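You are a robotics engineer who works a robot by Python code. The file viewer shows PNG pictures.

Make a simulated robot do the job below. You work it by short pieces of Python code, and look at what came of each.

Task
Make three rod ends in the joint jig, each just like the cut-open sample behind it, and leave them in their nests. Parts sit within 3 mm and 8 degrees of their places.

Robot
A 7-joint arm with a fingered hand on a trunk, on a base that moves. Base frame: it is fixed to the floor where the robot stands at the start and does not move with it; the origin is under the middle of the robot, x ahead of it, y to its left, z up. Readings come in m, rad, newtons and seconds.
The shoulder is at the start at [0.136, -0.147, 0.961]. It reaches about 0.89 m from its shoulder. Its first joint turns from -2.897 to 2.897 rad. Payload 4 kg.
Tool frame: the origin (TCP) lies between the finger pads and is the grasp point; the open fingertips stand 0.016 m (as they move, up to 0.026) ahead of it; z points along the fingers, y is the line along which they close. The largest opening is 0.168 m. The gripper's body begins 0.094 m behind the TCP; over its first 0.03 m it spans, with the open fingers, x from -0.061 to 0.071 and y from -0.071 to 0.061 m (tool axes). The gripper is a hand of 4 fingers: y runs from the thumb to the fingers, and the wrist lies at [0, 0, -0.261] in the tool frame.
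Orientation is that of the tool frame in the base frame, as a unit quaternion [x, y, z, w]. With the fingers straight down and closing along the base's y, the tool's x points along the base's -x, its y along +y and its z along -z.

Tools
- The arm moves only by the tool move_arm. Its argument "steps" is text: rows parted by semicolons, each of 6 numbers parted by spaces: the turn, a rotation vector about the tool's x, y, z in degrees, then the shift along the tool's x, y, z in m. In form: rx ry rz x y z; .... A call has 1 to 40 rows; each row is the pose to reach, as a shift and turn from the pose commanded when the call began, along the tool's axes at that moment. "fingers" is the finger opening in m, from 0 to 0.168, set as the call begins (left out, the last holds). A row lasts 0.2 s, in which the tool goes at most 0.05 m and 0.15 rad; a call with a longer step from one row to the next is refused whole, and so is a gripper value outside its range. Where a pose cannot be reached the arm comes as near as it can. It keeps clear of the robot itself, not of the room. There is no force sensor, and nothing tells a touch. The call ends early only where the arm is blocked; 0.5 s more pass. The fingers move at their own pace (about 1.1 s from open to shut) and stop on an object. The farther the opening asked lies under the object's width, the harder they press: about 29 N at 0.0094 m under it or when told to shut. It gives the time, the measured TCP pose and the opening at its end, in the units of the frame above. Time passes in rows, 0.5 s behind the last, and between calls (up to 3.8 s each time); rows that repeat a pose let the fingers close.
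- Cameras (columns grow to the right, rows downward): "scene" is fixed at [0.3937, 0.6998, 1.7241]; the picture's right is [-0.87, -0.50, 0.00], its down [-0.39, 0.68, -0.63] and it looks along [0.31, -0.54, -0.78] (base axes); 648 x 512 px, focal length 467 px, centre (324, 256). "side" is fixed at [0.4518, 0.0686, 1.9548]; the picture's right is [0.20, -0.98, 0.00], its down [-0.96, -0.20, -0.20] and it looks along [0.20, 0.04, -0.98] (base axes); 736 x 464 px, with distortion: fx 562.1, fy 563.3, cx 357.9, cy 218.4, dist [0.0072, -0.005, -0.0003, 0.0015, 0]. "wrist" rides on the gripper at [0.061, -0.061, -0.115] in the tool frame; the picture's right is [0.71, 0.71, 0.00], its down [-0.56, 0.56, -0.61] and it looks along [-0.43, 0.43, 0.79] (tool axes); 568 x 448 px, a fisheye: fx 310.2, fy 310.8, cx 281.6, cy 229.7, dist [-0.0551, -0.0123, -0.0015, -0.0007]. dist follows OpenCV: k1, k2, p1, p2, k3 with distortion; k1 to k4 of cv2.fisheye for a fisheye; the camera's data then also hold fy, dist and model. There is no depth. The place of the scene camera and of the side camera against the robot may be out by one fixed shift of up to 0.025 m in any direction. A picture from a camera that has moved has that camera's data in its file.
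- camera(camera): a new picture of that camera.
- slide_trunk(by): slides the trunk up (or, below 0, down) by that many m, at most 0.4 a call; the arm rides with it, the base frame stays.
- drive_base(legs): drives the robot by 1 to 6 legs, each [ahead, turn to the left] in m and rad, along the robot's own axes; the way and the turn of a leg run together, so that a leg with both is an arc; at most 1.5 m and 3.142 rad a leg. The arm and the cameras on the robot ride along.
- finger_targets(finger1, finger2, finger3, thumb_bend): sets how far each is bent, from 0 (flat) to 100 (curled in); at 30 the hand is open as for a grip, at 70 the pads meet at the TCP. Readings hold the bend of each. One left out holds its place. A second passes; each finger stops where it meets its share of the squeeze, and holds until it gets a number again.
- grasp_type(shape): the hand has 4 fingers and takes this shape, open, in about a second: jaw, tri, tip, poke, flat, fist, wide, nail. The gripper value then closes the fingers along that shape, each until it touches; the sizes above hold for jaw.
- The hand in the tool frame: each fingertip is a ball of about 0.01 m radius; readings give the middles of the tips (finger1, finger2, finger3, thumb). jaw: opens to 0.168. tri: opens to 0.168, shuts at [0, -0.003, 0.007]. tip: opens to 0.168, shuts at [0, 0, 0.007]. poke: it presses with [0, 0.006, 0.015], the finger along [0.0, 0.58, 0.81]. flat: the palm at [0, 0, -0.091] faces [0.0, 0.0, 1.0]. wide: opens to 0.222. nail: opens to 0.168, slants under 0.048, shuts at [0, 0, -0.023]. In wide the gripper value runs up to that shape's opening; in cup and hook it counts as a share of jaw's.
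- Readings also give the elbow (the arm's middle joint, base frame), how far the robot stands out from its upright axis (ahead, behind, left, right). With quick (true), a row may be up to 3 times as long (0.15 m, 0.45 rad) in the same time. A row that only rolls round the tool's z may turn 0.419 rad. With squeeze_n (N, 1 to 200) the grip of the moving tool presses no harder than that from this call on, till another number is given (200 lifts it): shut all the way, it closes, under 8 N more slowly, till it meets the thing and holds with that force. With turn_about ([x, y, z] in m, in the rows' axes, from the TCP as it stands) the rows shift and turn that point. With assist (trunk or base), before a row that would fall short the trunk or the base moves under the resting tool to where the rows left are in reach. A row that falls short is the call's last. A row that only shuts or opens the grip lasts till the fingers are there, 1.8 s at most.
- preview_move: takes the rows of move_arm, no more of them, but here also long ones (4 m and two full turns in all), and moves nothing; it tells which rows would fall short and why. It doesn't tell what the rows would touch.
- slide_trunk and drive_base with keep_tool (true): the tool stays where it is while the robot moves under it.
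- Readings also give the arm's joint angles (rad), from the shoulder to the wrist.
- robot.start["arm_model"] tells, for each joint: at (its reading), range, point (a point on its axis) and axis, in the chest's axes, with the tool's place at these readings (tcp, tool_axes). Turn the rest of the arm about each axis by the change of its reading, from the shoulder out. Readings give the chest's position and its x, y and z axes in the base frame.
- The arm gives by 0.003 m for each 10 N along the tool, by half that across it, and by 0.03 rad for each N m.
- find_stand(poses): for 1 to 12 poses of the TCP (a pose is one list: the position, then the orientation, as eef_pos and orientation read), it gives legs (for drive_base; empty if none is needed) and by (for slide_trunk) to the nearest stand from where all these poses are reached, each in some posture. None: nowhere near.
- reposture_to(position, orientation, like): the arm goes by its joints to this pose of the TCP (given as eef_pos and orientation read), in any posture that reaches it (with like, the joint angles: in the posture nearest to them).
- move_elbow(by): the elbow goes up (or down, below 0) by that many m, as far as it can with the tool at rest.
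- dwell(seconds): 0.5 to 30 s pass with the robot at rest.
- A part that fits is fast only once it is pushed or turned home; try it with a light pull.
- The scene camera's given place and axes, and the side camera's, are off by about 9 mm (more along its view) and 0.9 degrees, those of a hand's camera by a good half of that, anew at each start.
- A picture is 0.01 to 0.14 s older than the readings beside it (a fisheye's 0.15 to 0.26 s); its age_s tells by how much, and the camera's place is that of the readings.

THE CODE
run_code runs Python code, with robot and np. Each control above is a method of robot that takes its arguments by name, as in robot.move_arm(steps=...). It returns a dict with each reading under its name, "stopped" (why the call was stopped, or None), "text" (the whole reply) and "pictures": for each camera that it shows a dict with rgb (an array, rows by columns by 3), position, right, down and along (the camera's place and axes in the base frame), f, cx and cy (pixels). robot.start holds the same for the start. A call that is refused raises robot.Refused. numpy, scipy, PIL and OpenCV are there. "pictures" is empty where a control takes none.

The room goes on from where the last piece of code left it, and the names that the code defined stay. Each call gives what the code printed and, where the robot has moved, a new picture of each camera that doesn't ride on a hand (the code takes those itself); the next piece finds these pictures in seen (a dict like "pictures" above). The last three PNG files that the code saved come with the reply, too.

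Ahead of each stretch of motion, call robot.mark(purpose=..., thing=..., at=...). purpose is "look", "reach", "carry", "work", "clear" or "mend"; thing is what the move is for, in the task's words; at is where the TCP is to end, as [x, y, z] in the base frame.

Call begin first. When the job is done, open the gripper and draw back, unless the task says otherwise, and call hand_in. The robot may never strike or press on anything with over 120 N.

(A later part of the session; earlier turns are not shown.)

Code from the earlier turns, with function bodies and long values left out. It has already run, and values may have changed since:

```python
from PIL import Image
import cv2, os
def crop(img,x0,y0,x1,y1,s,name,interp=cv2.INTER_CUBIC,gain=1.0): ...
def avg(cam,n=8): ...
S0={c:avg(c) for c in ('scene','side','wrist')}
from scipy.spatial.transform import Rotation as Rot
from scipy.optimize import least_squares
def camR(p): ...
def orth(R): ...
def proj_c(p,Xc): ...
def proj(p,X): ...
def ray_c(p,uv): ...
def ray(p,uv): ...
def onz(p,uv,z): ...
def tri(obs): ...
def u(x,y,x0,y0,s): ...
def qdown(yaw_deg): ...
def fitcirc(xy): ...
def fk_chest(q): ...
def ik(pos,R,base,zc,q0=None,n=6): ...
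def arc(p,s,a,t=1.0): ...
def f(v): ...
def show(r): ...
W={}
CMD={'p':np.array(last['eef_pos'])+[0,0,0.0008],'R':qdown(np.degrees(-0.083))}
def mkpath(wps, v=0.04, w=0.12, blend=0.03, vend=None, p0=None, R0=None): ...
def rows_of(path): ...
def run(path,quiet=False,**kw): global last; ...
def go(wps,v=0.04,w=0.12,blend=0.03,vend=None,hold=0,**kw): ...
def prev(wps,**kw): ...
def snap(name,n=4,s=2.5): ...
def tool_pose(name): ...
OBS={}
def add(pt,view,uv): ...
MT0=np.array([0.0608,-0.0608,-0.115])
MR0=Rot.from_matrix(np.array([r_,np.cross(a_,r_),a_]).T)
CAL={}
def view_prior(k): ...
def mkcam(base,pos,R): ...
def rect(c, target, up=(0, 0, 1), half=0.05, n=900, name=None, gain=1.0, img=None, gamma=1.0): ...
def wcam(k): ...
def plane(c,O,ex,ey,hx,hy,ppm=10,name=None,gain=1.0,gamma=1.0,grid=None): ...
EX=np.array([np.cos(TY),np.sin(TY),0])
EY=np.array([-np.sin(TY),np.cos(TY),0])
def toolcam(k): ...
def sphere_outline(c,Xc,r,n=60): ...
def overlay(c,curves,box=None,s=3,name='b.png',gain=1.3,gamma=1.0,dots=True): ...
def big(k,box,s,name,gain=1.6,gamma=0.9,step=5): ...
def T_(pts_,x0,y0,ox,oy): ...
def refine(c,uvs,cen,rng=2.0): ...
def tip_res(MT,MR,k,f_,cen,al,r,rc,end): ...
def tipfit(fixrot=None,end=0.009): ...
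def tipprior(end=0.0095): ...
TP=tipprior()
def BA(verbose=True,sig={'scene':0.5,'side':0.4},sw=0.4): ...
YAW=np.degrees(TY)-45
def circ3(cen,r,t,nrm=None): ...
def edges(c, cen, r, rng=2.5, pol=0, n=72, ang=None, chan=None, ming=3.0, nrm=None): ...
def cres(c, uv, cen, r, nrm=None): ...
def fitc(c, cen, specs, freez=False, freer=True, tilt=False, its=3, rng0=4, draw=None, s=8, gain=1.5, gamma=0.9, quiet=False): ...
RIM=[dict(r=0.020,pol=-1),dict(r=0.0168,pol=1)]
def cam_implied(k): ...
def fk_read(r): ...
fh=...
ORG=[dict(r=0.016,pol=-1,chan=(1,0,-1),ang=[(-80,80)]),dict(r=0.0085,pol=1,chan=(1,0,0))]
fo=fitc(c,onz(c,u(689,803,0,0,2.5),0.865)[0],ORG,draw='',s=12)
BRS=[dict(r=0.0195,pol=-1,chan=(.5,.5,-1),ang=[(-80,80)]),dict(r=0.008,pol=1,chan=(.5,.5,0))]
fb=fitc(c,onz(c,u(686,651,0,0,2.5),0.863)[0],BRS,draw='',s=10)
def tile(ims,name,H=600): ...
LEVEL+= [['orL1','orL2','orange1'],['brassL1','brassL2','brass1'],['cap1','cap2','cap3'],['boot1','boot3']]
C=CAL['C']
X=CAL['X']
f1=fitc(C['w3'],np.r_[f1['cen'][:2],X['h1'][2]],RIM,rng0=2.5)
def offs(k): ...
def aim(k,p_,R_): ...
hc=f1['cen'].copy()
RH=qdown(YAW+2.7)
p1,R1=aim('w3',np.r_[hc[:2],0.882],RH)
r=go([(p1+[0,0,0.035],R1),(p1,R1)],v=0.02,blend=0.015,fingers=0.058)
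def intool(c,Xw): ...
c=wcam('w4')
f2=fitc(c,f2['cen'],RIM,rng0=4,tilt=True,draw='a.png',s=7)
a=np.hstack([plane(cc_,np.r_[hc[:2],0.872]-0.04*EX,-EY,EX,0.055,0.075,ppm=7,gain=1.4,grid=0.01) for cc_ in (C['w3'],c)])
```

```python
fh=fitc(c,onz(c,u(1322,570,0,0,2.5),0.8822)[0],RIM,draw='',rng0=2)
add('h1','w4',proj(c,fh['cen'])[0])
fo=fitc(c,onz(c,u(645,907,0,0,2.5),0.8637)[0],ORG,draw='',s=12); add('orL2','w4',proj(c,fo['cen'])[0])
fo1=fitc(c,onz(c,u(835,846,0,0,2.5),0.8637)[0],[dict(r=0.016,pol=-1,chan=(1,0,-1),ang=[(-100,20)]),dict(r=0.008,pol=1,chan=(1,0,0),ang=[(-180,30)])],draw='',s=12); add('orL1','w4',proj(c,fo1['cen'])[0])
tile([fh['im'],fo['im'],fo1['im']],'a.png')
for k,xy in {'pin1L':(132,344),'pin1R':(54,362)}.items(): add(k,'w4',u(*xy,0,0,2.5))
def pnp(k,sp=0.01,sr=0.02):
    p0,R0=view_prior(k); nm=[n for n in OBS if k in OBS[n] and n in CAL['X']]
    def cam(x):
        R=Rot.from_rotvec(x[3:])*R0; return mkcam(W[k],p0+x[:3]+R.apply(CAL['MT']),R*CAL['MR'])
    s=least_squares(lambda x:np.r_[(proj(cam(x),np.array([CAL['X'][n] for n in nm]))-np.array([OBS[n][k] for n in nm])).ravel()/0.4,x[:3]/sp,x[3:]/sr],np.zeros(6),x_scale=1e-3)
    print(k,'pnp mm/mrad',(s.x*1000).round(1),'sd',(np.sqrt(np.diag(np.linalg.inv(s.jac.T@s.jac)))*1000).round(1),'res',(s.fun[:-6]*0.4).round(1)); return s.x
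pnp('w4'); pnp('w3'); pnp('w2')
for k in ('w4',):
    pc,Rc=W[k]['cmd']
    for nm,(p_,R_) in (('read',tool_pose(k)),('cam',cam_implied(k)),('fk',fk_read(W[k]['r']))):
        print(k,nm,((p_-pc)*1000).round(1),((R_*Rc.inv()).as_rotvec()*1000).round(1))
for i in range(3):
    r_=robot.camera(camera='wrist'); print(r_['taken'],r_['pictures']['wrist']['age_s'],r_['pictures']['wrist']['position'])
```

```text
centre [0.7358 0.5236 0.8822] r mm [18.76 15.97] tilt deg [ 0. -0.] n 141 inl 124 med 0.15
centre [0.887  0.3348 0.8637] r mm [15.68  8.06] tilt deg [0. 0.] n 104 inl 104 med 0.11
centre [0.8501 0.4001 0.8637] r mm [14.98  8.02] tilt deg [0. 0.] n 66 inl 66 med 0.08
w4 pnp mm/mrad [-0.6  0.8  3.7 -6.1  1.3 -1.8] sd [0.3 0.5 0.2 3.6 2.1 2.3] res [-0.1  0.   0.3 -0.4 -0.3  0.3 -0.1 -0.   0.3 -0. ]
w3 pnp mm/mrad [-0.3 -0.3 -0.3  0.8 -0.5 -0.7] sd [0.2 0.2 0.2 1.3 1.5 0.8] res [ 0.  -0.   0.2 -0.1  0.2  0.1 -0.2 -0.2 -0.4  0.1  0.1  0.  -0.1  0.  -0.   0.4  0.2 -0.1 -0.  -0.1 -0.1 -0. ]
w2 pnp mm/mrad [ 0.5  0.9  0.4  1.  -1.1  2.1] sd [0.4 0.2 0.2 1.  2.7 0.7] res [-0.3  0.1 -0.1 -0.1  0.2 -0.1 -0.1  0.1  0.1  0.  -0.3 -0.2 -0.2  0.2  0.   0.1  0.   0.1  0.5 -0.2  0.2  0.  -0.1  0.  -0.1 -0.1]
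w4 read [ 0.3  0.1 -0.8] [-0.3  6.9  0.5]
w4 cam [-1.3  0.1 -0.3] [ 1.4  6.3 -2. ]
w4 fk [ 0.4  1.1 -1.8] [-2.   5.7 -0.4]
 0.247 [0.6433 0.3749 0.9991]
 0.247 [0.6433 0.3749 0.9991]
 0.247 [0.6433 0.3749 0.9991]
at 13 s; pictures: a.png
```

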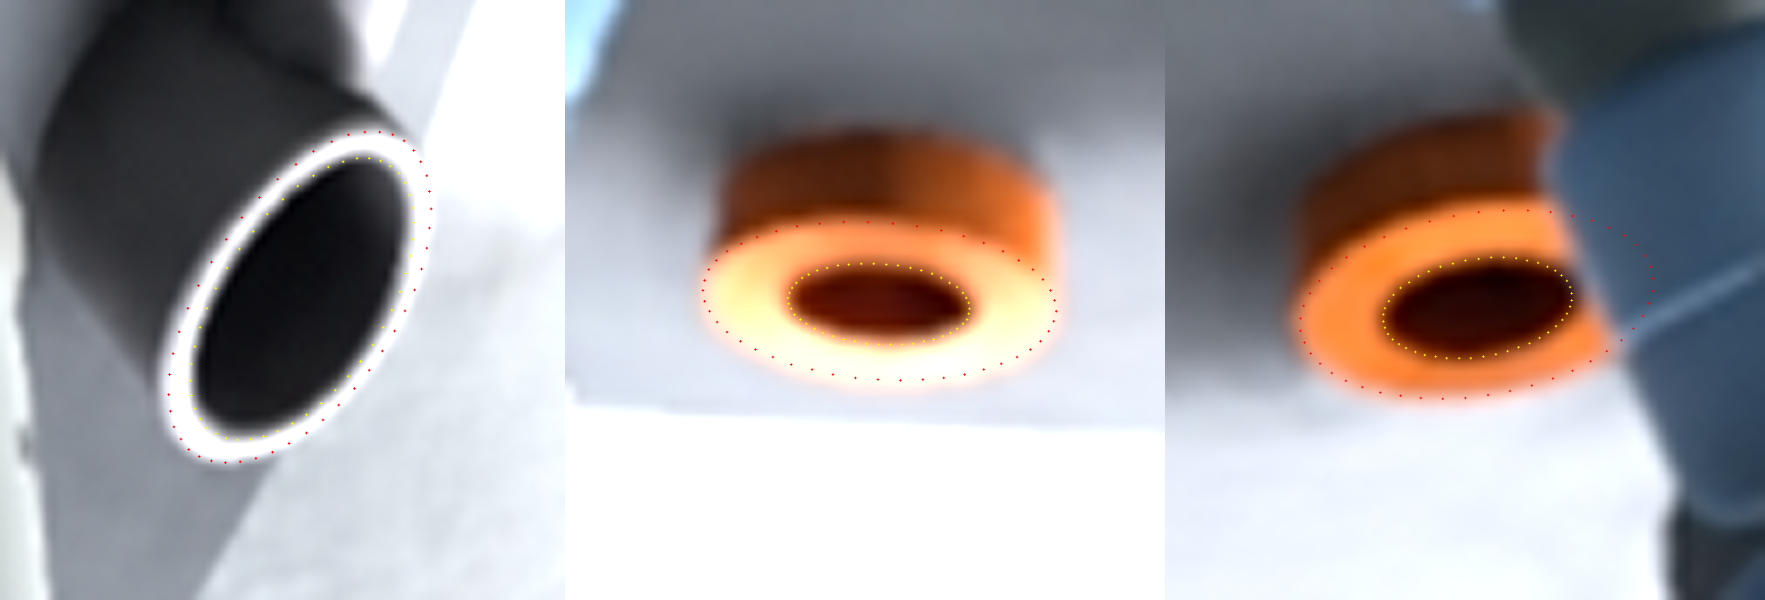

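```python
VS={'w4':(0.005,0.004),'w2':(0.004,0.003)}
def BA(verbose=True,sig={'scene':0.5,'side':0.4},sw=0.35):
    views=sorted({v for o in OBS.values() for v in o if v in W}); names=[k for k in OBS if len(OBS[k])>=2]
    pri={k:view_prior(k) for k in views}; nv=len(views)
    allv=views+['scene','side']
    byv={v:([i for i,k in enumerate(names) if v in OBS[k]]) for v in allv}
    uvs={v:np.array([OBS[names[i]][v] for i in byv[v]]) for v in byv}
    RF={k:Rot.from_matrix(orth(camR(S0[k]))) for k in ('scene','side')}
    PR=Rot.concatenate([pri[k][1] for k in views]); PP=np.array([pri[k][0] for k in views])
    def poses(x):
        MR=MR0*Rot.from_rotvec(x[3:6]); MT=MT0+x[:3]; d=x[21:21+6*nv].reshape(nv,6)
        R=Rot.from_rotvec(d[:,3:])*PR; p_=PP+d[:,:3]; cp=list(p_+R.apply(MT)); cR=list((R*MR).as_matrix())
        for j,k in enumerate(('scene','side')):
            e=x[9+6*j:15+6*j]; cp.append(S0[k]['position']+x[6:9]+e[:3]); cR.append((RF[k]*Rot.from_rotvec(e[3:])).as_matrix())
        return cp,cR,p_,R,MT,MR
    def cams(x):
        cp,cR,p_,R,MT,MR=poses(x); C={}
        for j,k in enumerate(allv):
            C[k]=mkcam(W[k] if k in W else S0[k],cp[j],Rot.from_matrix(cR[j]))
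            if k in W: C[k]['tool']=(p_[j],R[j])
        return C,MT,MR
    n0=21+6*nv; x0=np.zeros(n0); x0[:21]=CAL['x'][:21]
    for j,k in enumerate(views): x0[21+6*j:27+6*j]=CAL.get('dv',{}).get(k,0)
    C,_,_=cams(x0)
    X0=np.array([CAL['X'][k] if k in CAL['X'] else tri([(C[v],uv) for v,uv in OBS[k].items()])[0] for k in names])
    s0=np.r_[[0.004]*3,[0.006]*3,[0.015]*3,([0.007]*3+[0.01]*3)*2,np.concatenate([np.repeat(VS.get(k,(0.0006,0.0012)),3) for k in views])]
    LV=[[names.index(k) for k in g if k in names] for g in LEVEL]
    def res(x):
        cp,cR=poses(x)[:2]; X=x[n0:].reshape(-1,3); out=[x[:n0]/s0,TP[1]@(x[:6]-TP[0])]
        for j,v in enumerate(allv):
            if byv[v]: out.append(((proj_c(C[v],(X[byv[v]]-cp[j])@cR[j])-uvs[v])/sig.get(v,sw)).ravel())
        for g in LV:
            if len(g)>1: out.append((X[g,2]-X[g,2].mean())/0.0002)
        return np.concatenate(out)
    s=least_squares(res,np.r_[x0,X0.ravel()],loss='soft_l1',f_scale=2,x_scale=1e-3,max_nfev=25,ftol=1e-5)
    C,MT,MR=cams(s.x); X=s.x[n0:].reshape(-1,3)
    CAL.update(C=C,MT=MT,MR=MR,X=dict(zip(names,X)),x=s.x,dv={k:s.x[21+6*j:27+6*j] for j,k in enumerate(views)})
    cov=np.linalg.pinv(s.jac.T@s.jac); sdv=np.sqrt(np.diag(cov))
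    print('mount',(s.x[:6]*1000).round(1),'sd',(sdv[:6]*1000).round(1))
    for v in byv:
        if byv[v]:
            e=np.linalg.norm(proj(C[v],X[byv[v]])-uvs[v],axis=1); print(v,len(e),'rms %.2f max %.2f'%(np.sqrt((e**2).mean()),e.max()),names[byv[v][e.argmax()]], (CAL['dv'][v]*1000).round(1) if v in views else '')
    if verbose:
        for i,k in enumerate(names):
            if verbose is True or any(k.startswith(a) for a in verbose): print(k,X[i],(sdv[n0+3*i:n0+3*i+3]*1000).round(1))
BA(('h','jig','Lt','pin'))
C=CAL['C']; X=CAL['X']
f2=fitc(C['w4'],np.r_[0.728,0.379,X['h1'][2]],RIM,rng0=3)
print('now tool',view_prior('w4')[0],'pic tool',C['w4']['tool'][0])
plane(C['w4'],np.r_[f2['cen'][:2],X['h1'][2]-0.010]-0.04*EX,-EY,EX,0.055,0.075,ppm=8,gain=1.6,grid=0.005,name='b.png');
```

```text
mount [-0.8 -3.9  4.4  9.   1.  -4.5] sd [0.5 0.5 1.3 1.6 1.3 1. ]
w0 11 rms 0.39 max 0.84 seat2 [ 0.1  0.5  0.6  0.7 -0.6 -0. ]
w1 25 rms 0.30 max 0.61 pin1R [-0.1 -0.7 -0.4 -1.6 -0.1  0.1]
w2 13 rms 0.21 max 0.50 pin2L [ 1.1  1.5  0.6  1.5 -0.3  3.1]
w3 11 rms 0.26 max 0.51 pin1R [-0.1  0.1 -0.2  0.7 -0.1 -0.2]
w4 5 rms 0.15 max 0.22 pin1L [-0.4  0.4  3.8 -1.6  0.6  0.8]
scene 44 rms 0.44 max 1.24 peg4 
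side 46 rms 0.28 max 0.55 stud3 
jigNL [0.5875 0.273  0.863 ] [0.8 0.7 1.4]
jigFL [0.7171 0.2586 0.8629] [0.8 0.8 1.5]
jigFR [ 0.6844 -0.044   0.8629] [0.8 0.7 1.5]
jigNR [ 0.5545 -0.0298  0.8629] [0.8 0.7 1.5]
LtFR [0.933  0.2905 0.8551] [1.2 0.8 1.5]
LtFL [0.9609 0.5493 0.8551] [1.4 1.3 1.5]
LtNL [0.6133 0.5876 0.8551] [0.9 1.2 1.5]
LtNR [0.5858 0.3289 0.8551] [1.  1.  1.5]
h1 [0.7378 0.5277 0.8826] [0.9 1.1 1.5]
h2 [0.7289 0.4437 0.8826] [1.1 1.1 1.5]
h3 [0.7202 0.3595 0.8825] [0.9 1.  1.5]
pin3R [ 0.6416 -0.0135  0.8638] [0.7 0.7 1.4]
pin3L [0.6453 0.0203 0.8639] [0.7 0.7 1.4]
pin2R [0.6538 0.095  0.8639] [0.7 0.7 1.4]
pin2L [0.6575 0.1286 0.8639] [0.7 0.7 1.4]
pin1R [0.6653 0.2039 0.8638] [0.7 0.7 1.4]
pin1L [0.6691 0.238  0.8639] [0.7 0.7 1.4]
centre [0.7283 0.3788 0.8826] r mm [19.15 16.84] tilt deg [-0.  0.] n 132 inl 110 med 0.17
now tool [0.7294 0.3694 0.8835] pic tool [0.729  0.3698 0.8873]
at 13 s; pictures: b.png
```

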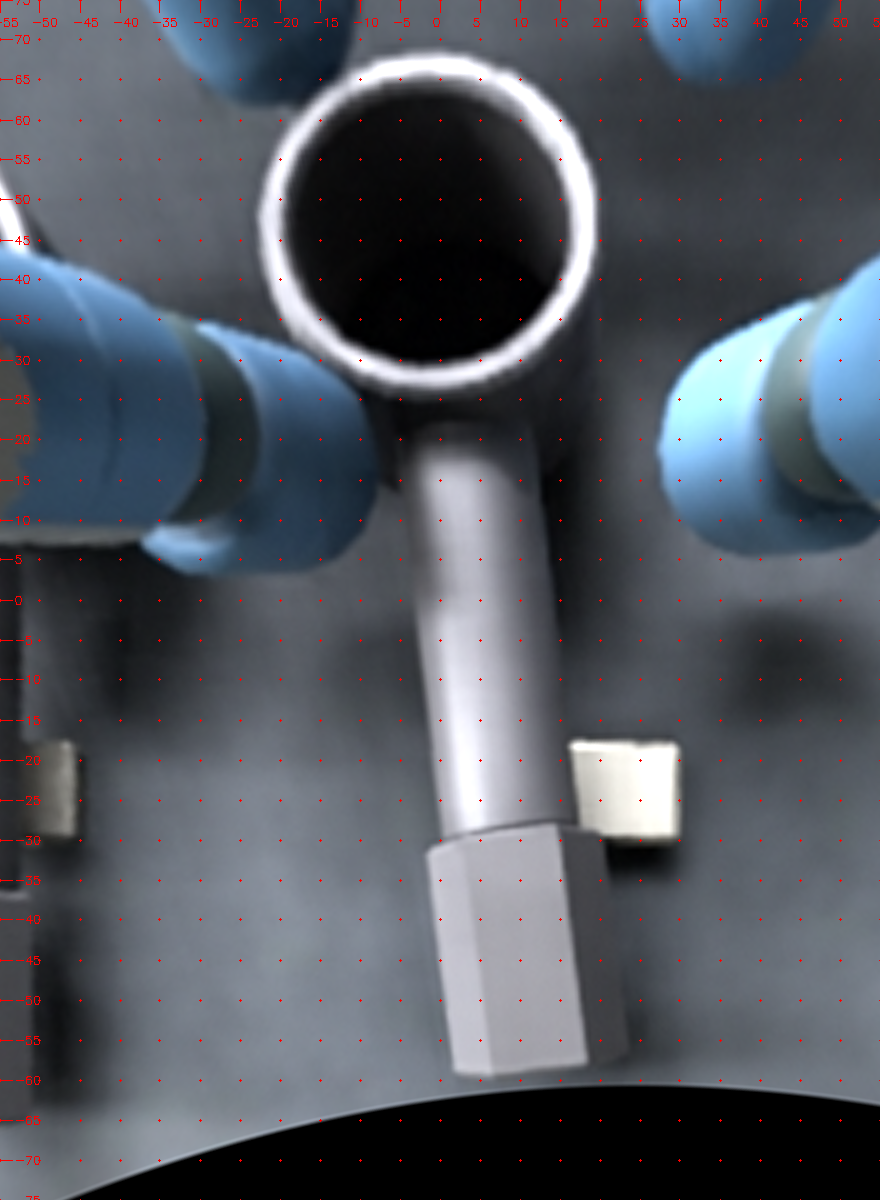

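```python
hc=f2['cen'].copy(); RH=qdown(YAW+6.7)
pn,Rn=view_prior('w4'); dp=pn-CMD['p']; dR=Rn*CMD['R'].inv()
robot.mark(purpose='reach',thing='first housing',at=[float(hc[0]),float(hc[1]),0.882])
r=go([(np.r_[hc[:2],0.8825]-dp,dR.inv()*RH)],v=0.015,hold=1)
def grip(w=0.0,n=1,**kw):
    r=run([(CMD['p'],CMD['R'])]*n,fingers=w,**kw); print('tips',r['fingertips'],r['bend']); return r
r=grip(0.0)
p=snap('w5'); c=wcam('w5')
f3=fitc(c,hc,RIM,rng0=4,tilt=True,draw='a.png',s=7)
print('tool',c['tool'][0],'rim in tool',intool(c,f3['cen']), 'rel', f3['cen']-c['tool'][0])
```

```text
t 13.8 stopped None cmd [0.7288 0.3787 0.8831] err mm [-0.6  1.2 -0.5] rot mrad [0. 0. 0.] grip 0.0573 q [0.14, -1.098, 0.389, 1.965, 0.009, 0.784, 0.073] zc 1.0902
NOTE ["joints allow a turn about the tool's z of: [2.967, -2.967]"]
t 15.1 stopped None cmd [0.7288 0.3787 0.8831] err mm [-0.4  1.  -0.7] rot mrad [0. 0. 0.] grip 0.0366 q [0.14, -1.098, 0.389, 1.965, 0.007, 0.782, 0.073] zc 1.0901
NOTE ["joints allow a turn about the tool's z of: [2.967, -2.967]"]
tips [[0.0285, -0.0001, 0.0063], [-0.0006, 0.0238, 0.0072], [-0.0242, 0.0009, 0.0064], [0.0007, -0.0287, 0.0058]] [61.0, 63.0, 63.0, 60.0]
centre [0.7282 0.3792 0.8826] r mm [19.13 16.85] tilt deg [-0.1  0.7] n 126 inl 107 med 0.12
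tool [0.7287 0.3795 0.8819] rim in tool [ 0.0002 -0.0005 -0.0007] rel [-0.0005 -0.0003  0.0007]
at 15 s; pictures: scene, side, w.png, a.png
```

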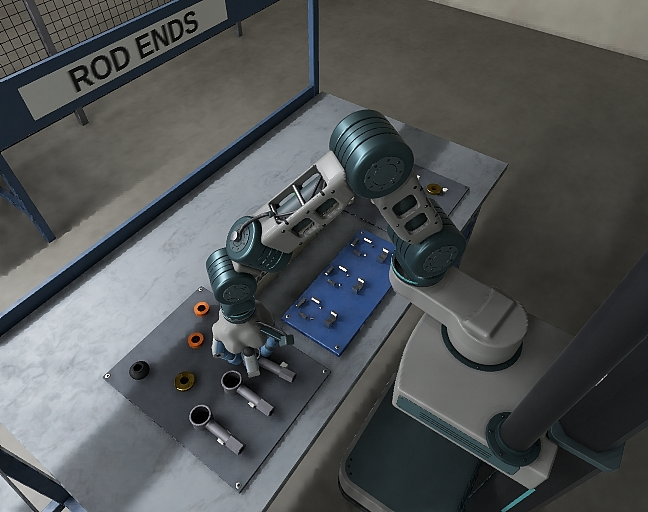

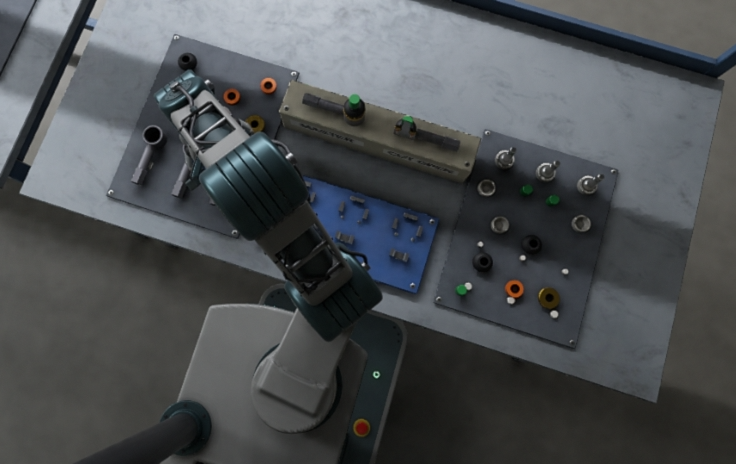

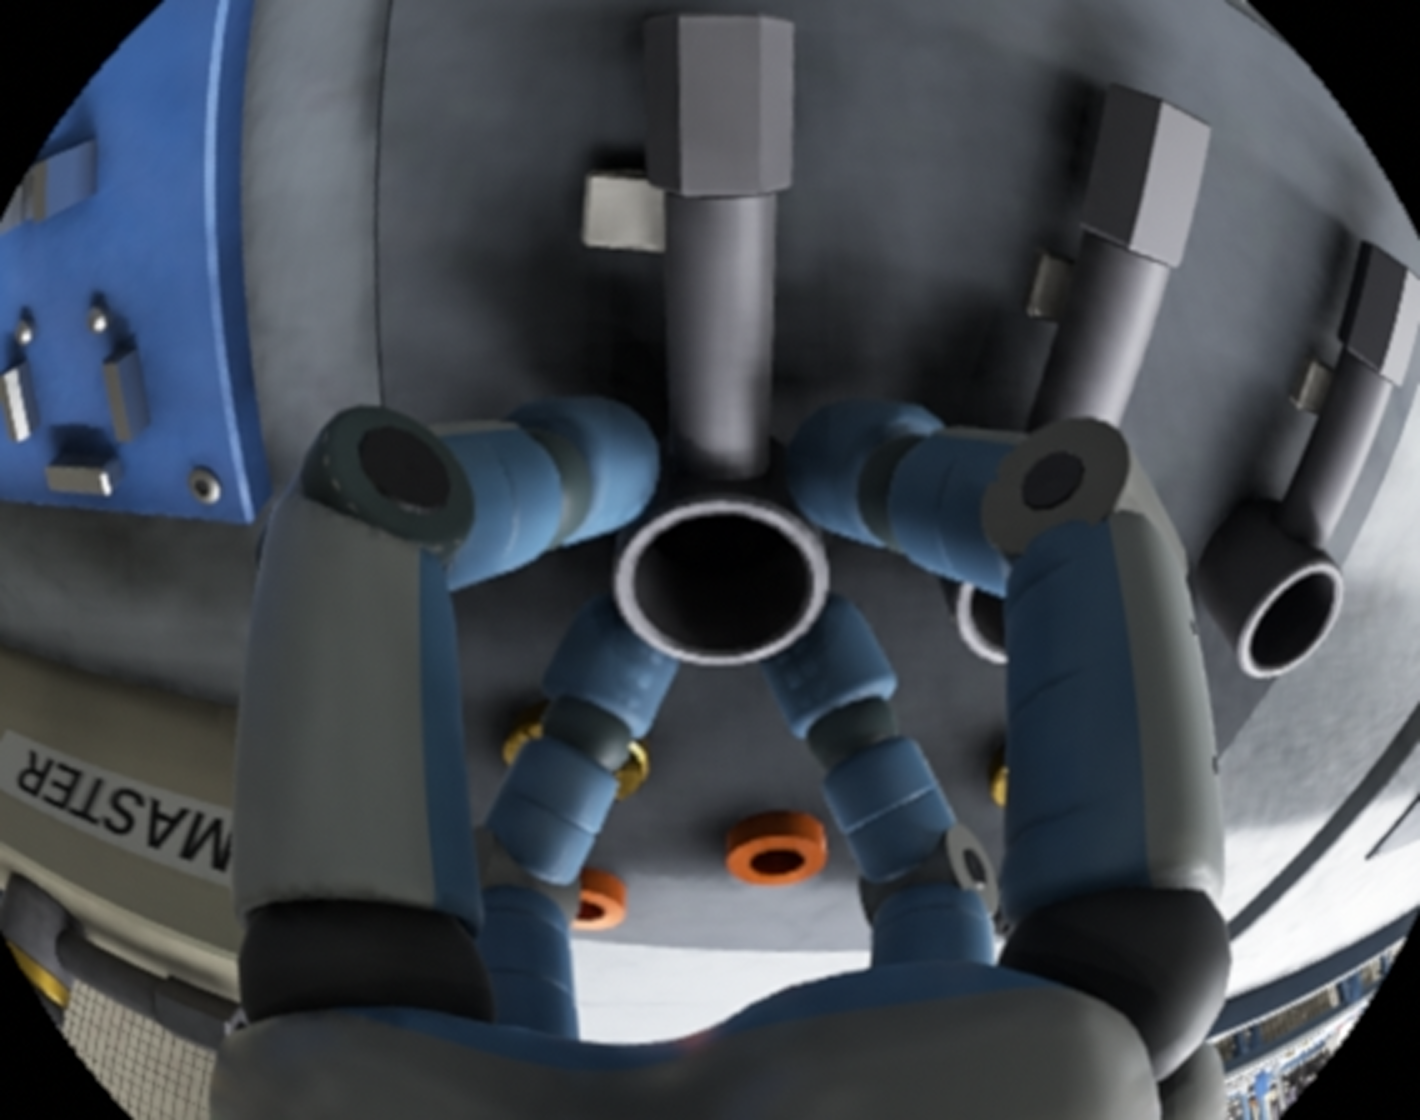

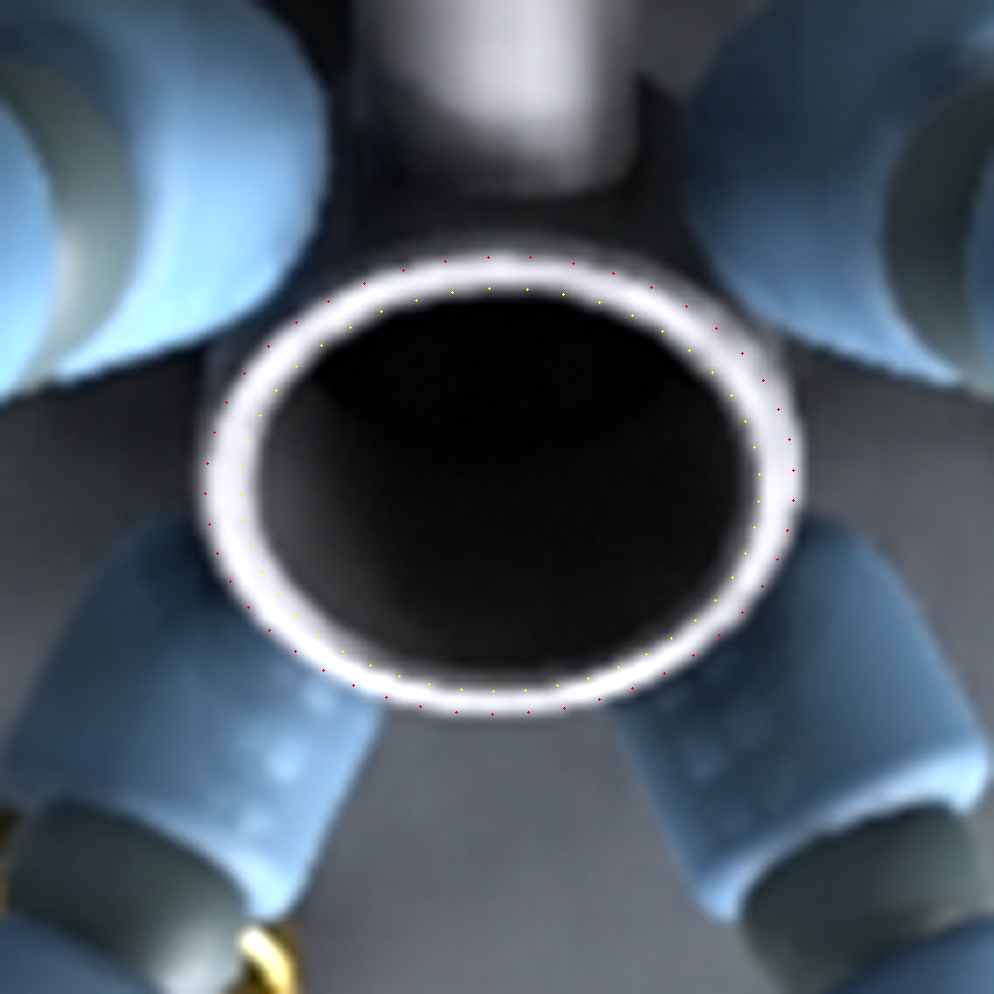

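```python
ims=[]
for k in ('w4','w5'):
    c_=toolcam(k); ft=np.array(W[k]['r']['fingertips'])
    t=np.linspace(0,2*np.pi,80)
    cur=[sphere_outline(c_,x,0.0095) for x in ft]+[proj(c_,circ3([0,0,0.007],0.02,t))]
    ims.append(overlay(c_,cur,box=(190,135,390,325),s=4.5,name=None,gain=2.2,gamma=0.8))
Image.fromarray(np.hstack(ims)).save('a.png')
s_=seen['scene']['rgb']; crop(s_,195,290,315,400,9,'b.png',gain=1.4)
```

```text
at 15 s; pictures: a.png, b.png
```

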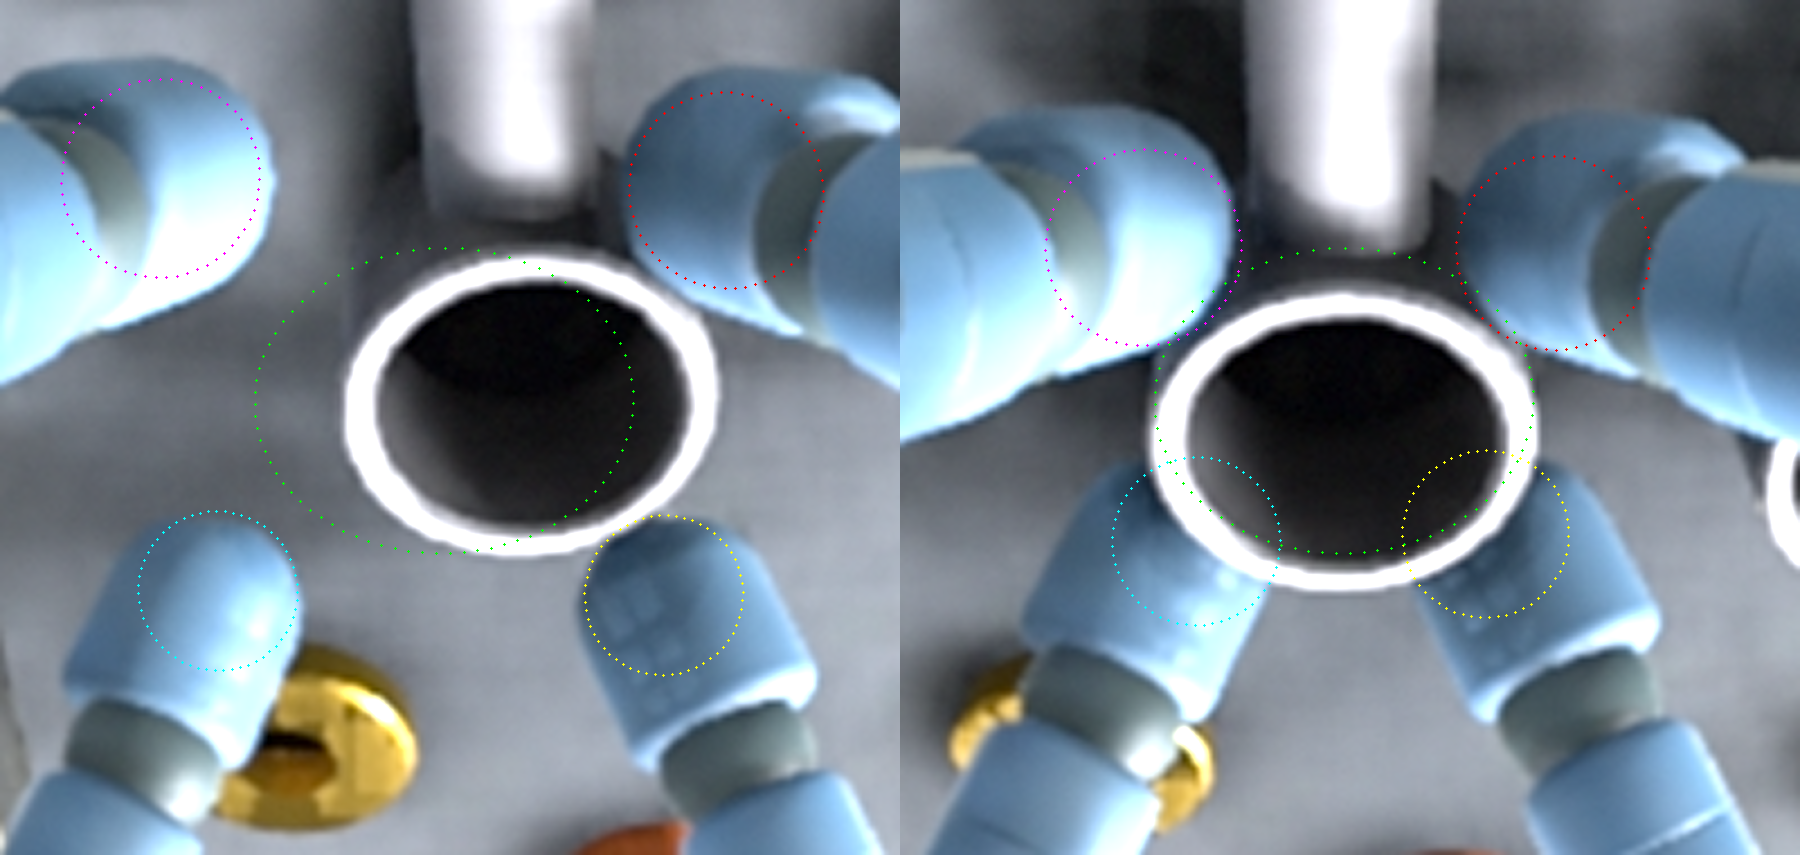

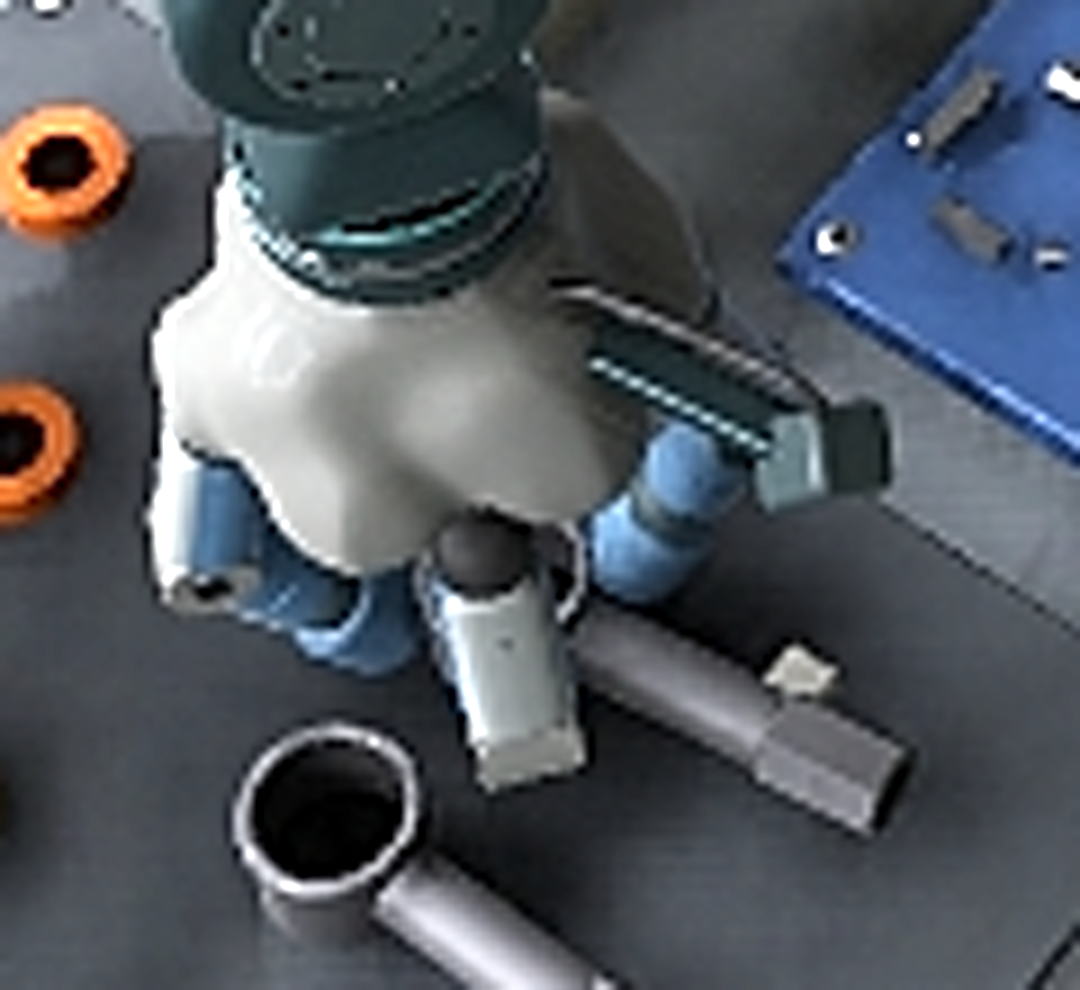

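```python
JC=np.mean([X[k] for k in ('jigNL','jigFL','jigFR','jigNR')],0)
robot.mark(purpose='carry',thing='first housing',at=[float(x) for x in JC+0.039*EX-0.11*EY+[0,0,0.027]])
r=go([(CMD['p']+[0,0,0.035],None)],v=0.02,hold=2); print(r['fingertips'])
p=snap('w6'); c=wcam('w6')
f3=fitc(c,c['tool'][0]+[0,0,0.0005],RIM,rng0=4,tilt=True,draw='a.png',s=7)
print('tool',c['tool'][0],'rim in tool',intool(c,f3['cen']), 'rel', f3['cen']-c['tool'][0])
```

```text
t 16.5 stopped None cmd [0.7288 0.3787 0.9181] err mm [-0.4  1.6  0. ] rot mrad [-1. -2.  0.] grip 0.0377 q [0.133, -1.091, 0.307, 1.943, 0.012, 0.887, 0.07] zc 1.0901
NOTE ["joints allow a turn about the tool's z of: [2.967, -2.967]"]
[[0.0274, 0.0012, 0.0058], [0.0, 0.0232, 0.0055], [-0.023, 0.0, 0.0063], [0.0, -0.0269, 0.0047]]
centre [0.7294 0.3795 0.9188] r mm [19.3  17.02] tilt deg [-0.8 -0.7] n 129 inl 115 med 0.15
tool [0.7292 0.3797 0.9183] rim in tool [-0.0003  0.0001 -0.0005] rel [ 0.0002 -0.0001  0.0005]
at 17 s; pictures: scene, side, w.png, a.png
```

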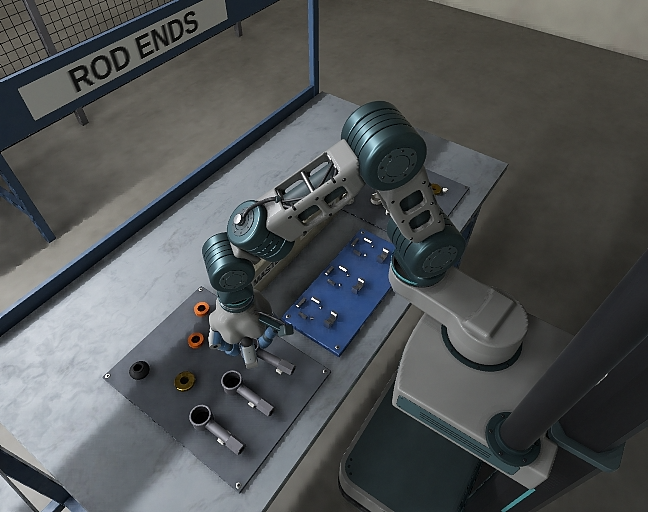

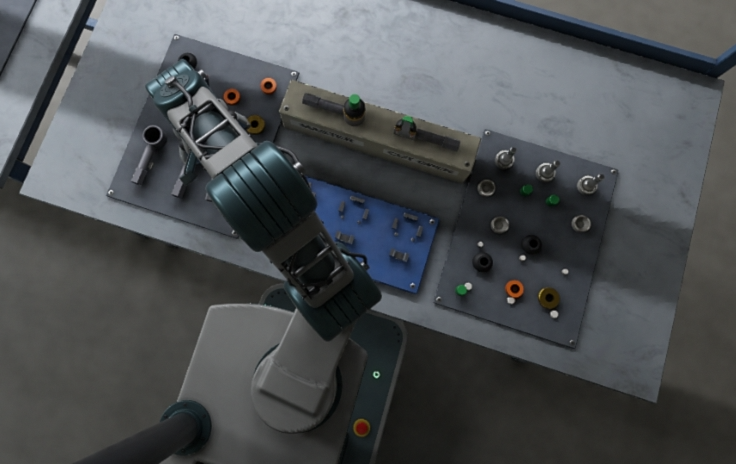

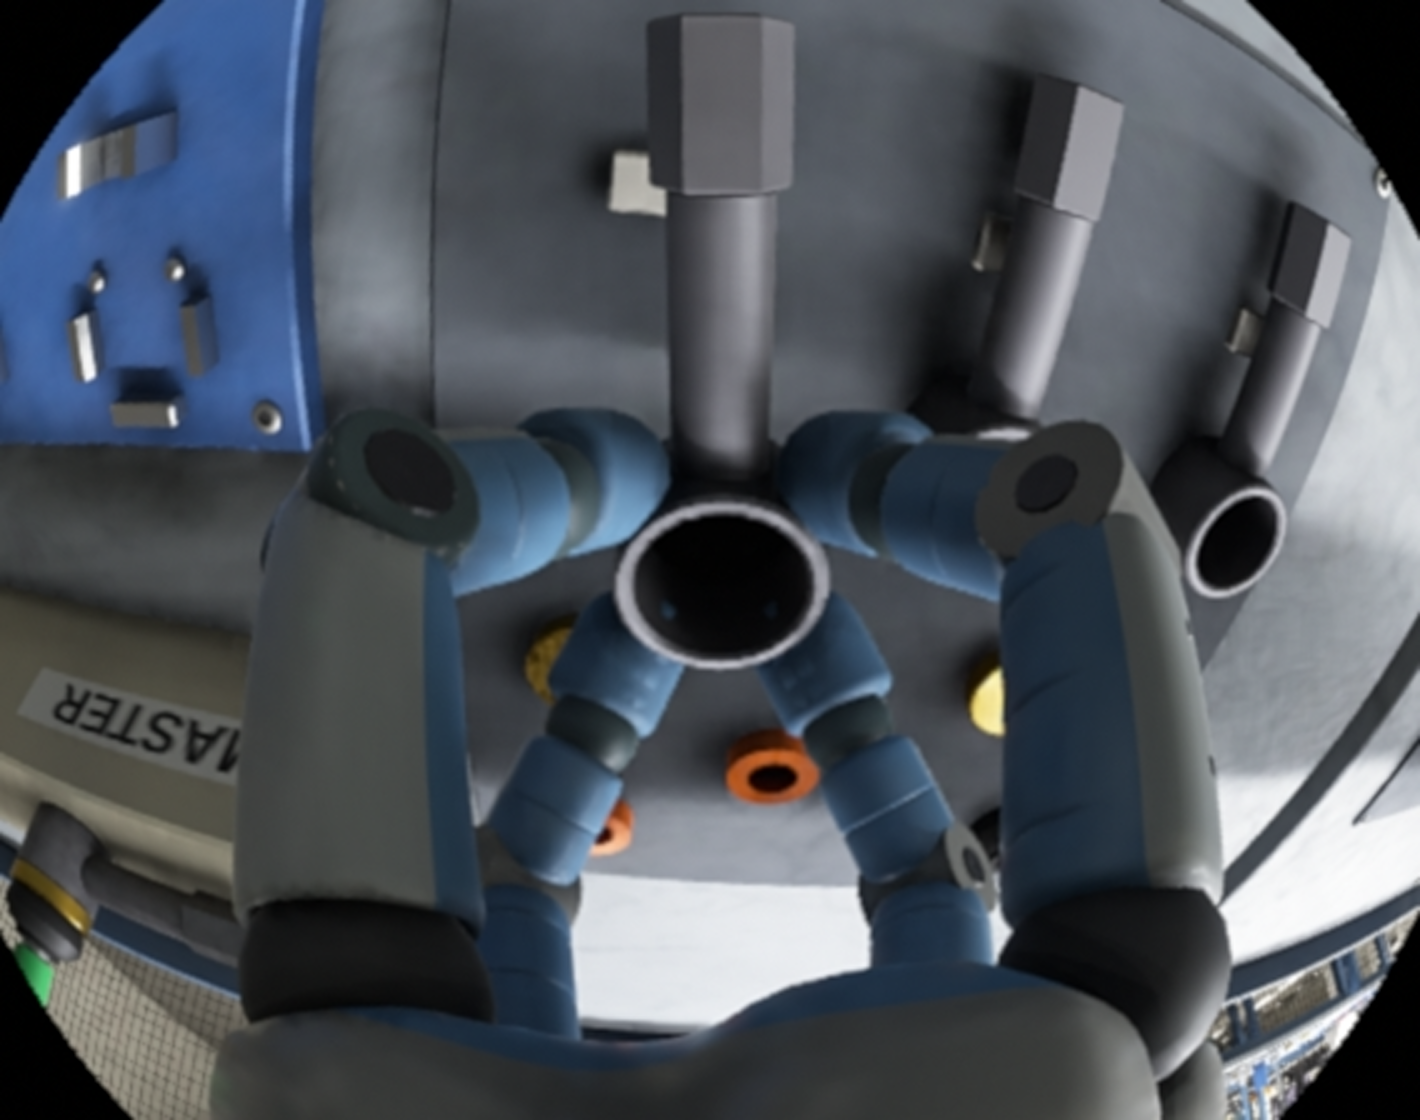

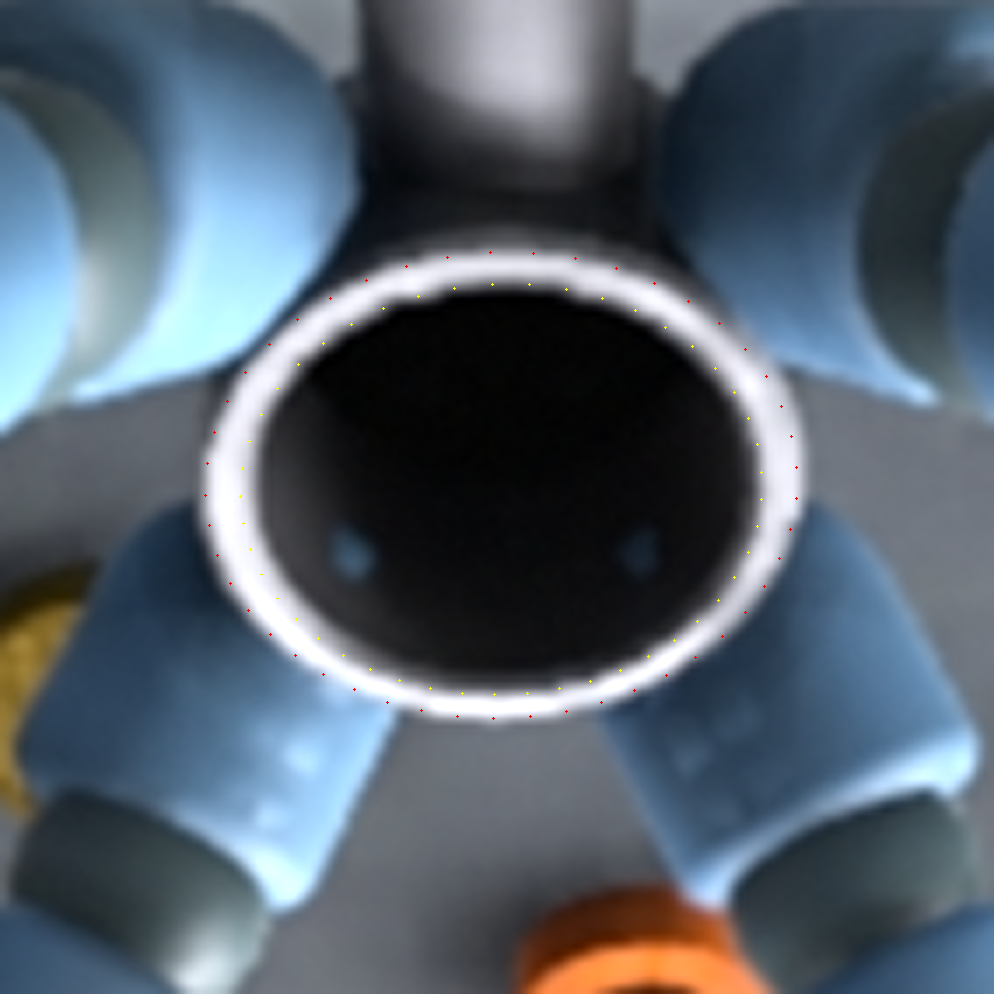

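```python
for k,xy in {'pin1L':(175,269),'pin1R':(97,281),'jigFL':(265,417),'LtNL':(1384,183)}.items(): add(k,'w6',u(*xy,0,0,2.5))
for k,xy in {'pin1L':(98,319),'pin1R':(24,331),'jigFL':(203,486)}.items(): add(k,'w5',u(*xy,0,0,2.5))
for k in ('w5','w6'):
    c=wcam(k)
    fh=fitc(c,X['h1'],RIM,rng0=3); add('h1',k,proj(c,fh['cen'])[0])
    fo=fitc(c,X['orL1'],[dict(r=0.016,pol=-1,chan=(1,0,-1),ang=[(-80,30)]),dict(r=0.008,pol=1,chan=(1,0,0))],rng0=3); add('orL1',k,proj(c,fo['cen'])[0])
BA(('h','jig','pin'))
C=CAL['C']; X=CAL['X']
JC=np.mean([X[k] for k in ('jigNL','jigFL','jigFR','jigNR')],0)
TY=-np.arctan2(*(X['jigFL']+X['jigNL']-X['jigFR']-X['jigNR'])[[0,1]]); print(np.degrees(TY)); EX=np.array([np.cos(TY),np.sin(TY),0]); EY=np.array([-np.sin(TY),np.cos(TY),0])
for k in X:
    if k[:3] in('pin','jig'): d=X[k]-JC; print(k,round(d@EX*1000,1),round(d@EY*1000,1))
ZJ=JC[2]-0.0025
def nest(i): return np.r_[(JC+0.038*EX+0.1092*(2-i)*EY)[:2],ZJ]
a=np.vstack([np.hstack([plane(C[v],nest(i)+[0,0,dz],-EY,EX,0.04,0.036,ppm=7.5,gain=1.5,grid=0.005) for v,i in (('w2',2),('w2',3),('w6',1))]) for dz in (0,0.008)]); Image.fromarray(a).save('a.png')
```

```text
centre [0.7378 0.5265 0.8826] r mm [19.01 16.19] tilt deg [ 0. -0.] n 140 inl 126 med 0.15
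centre [0.8544 0.4011 0.864 ] r mm [15.55  8.44] tilt deg [-0.  0.] n 94 inl 94 med 0.05
centre [0.7397 0.5295 0.8826] r mm [19.4  16.49] tilt deg [ 0. -0.] n 144 inl 133 med 0.15
centre [0.8581 0.4022 0.864 ] r mm [15.76  8.47] tilt deg [-0.  0.] n 94 inl 94 med 0.09
mount [-0.8 -3.8  4.4  9.3  0.6 -4.6] sd [0.5 0.5 1.3 1.5 1.3 1. ]
w0 11 rms 0.39 max 0.85 seat2 [ 0.1  0.4  0.6  0.7 -0.5 -0.1]
w1 25 rms 0.29 max 0.60 stud3 [ 0.  -0.7 -0.4 -1.5 -0.2  0.1]
w2 13 rms 0.25 max 0.48 pin2L [ 1.3  1.5  0.5  1.5 -0.2  3.1]
w3 11 rms 0.25 max 0.54 pin1R [ 0.3  0.2 -0.2  1.1 -0.3 -0.5]
w4 5 rms 0.20 max 0.24 pin1L [ 0.   0.8  3.8 -2.   0.2 -0.1]
w5 5 rms 0.13 max 0.20 jigFL [ 0.   0.2  0.9 -0.2 -0.1  0.6]
w6 6 rms 0.20 max 0.29 jigFL [-0.5 -0.2 -1.  -0.2  0.5 -0.4]
scene 44 rms 0.45 max 1.24 peg4 
side 46 rms 0.28 max 0.57 stud3 
jigNL [0.5877 0.2731 0.8627] [0.7 0.6 1.4]
jigFL [0.7169 0.2584 0.8627] [0.6 0.6 1.4]
jigFR [ 0.6846 -0.0442  0.8627] [0.7 0.7 1.4]
jigNR [ 0.5545 -0.0299  0.8627] [0.7 0.7 1.4]
h1 [0.7384 0.528  0.8826] [0.8 0.9 1.4]
h2 [0.7292 0.4438 0.8825] [1.  0.9 1.5]
h3 [0.7204 0.3595 0.8825] [0.8 0.9 1.4]
pin3R [ 0.6417 -0.0136  0.8636] [0.7 0.7 1.4]
pin3L [0.6454 0.0202 0.8637] [0.7 0.7 1.4]
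pin2R [0.654  0.0949 0.8637] [0.6 0.6 1.4]
pin2L [0.6577 0.1285 0.8637] [0.6 0.6 1.4]
pin1R [0.6656 0.2038 0.8637] [0.6 0.6 1.4]
pin1L [0.6695 0.238  0.8637] [0.6 0.6 1.4]
-6.166944758030256
jigNL -65.0 152.6
jigFL 65.0 151.9
jigFR 65.4 -152.4
jigNR -65.4 -152.2
pin3R 19.5 -126.6
pin3L 19.6 -92.6
pin2R 20.1 -17.4
pin2L 20.1 16.4
pin1R 19.9 92.1
pin1L 20.1 126.5
at 17 s; pictures: a.png
```

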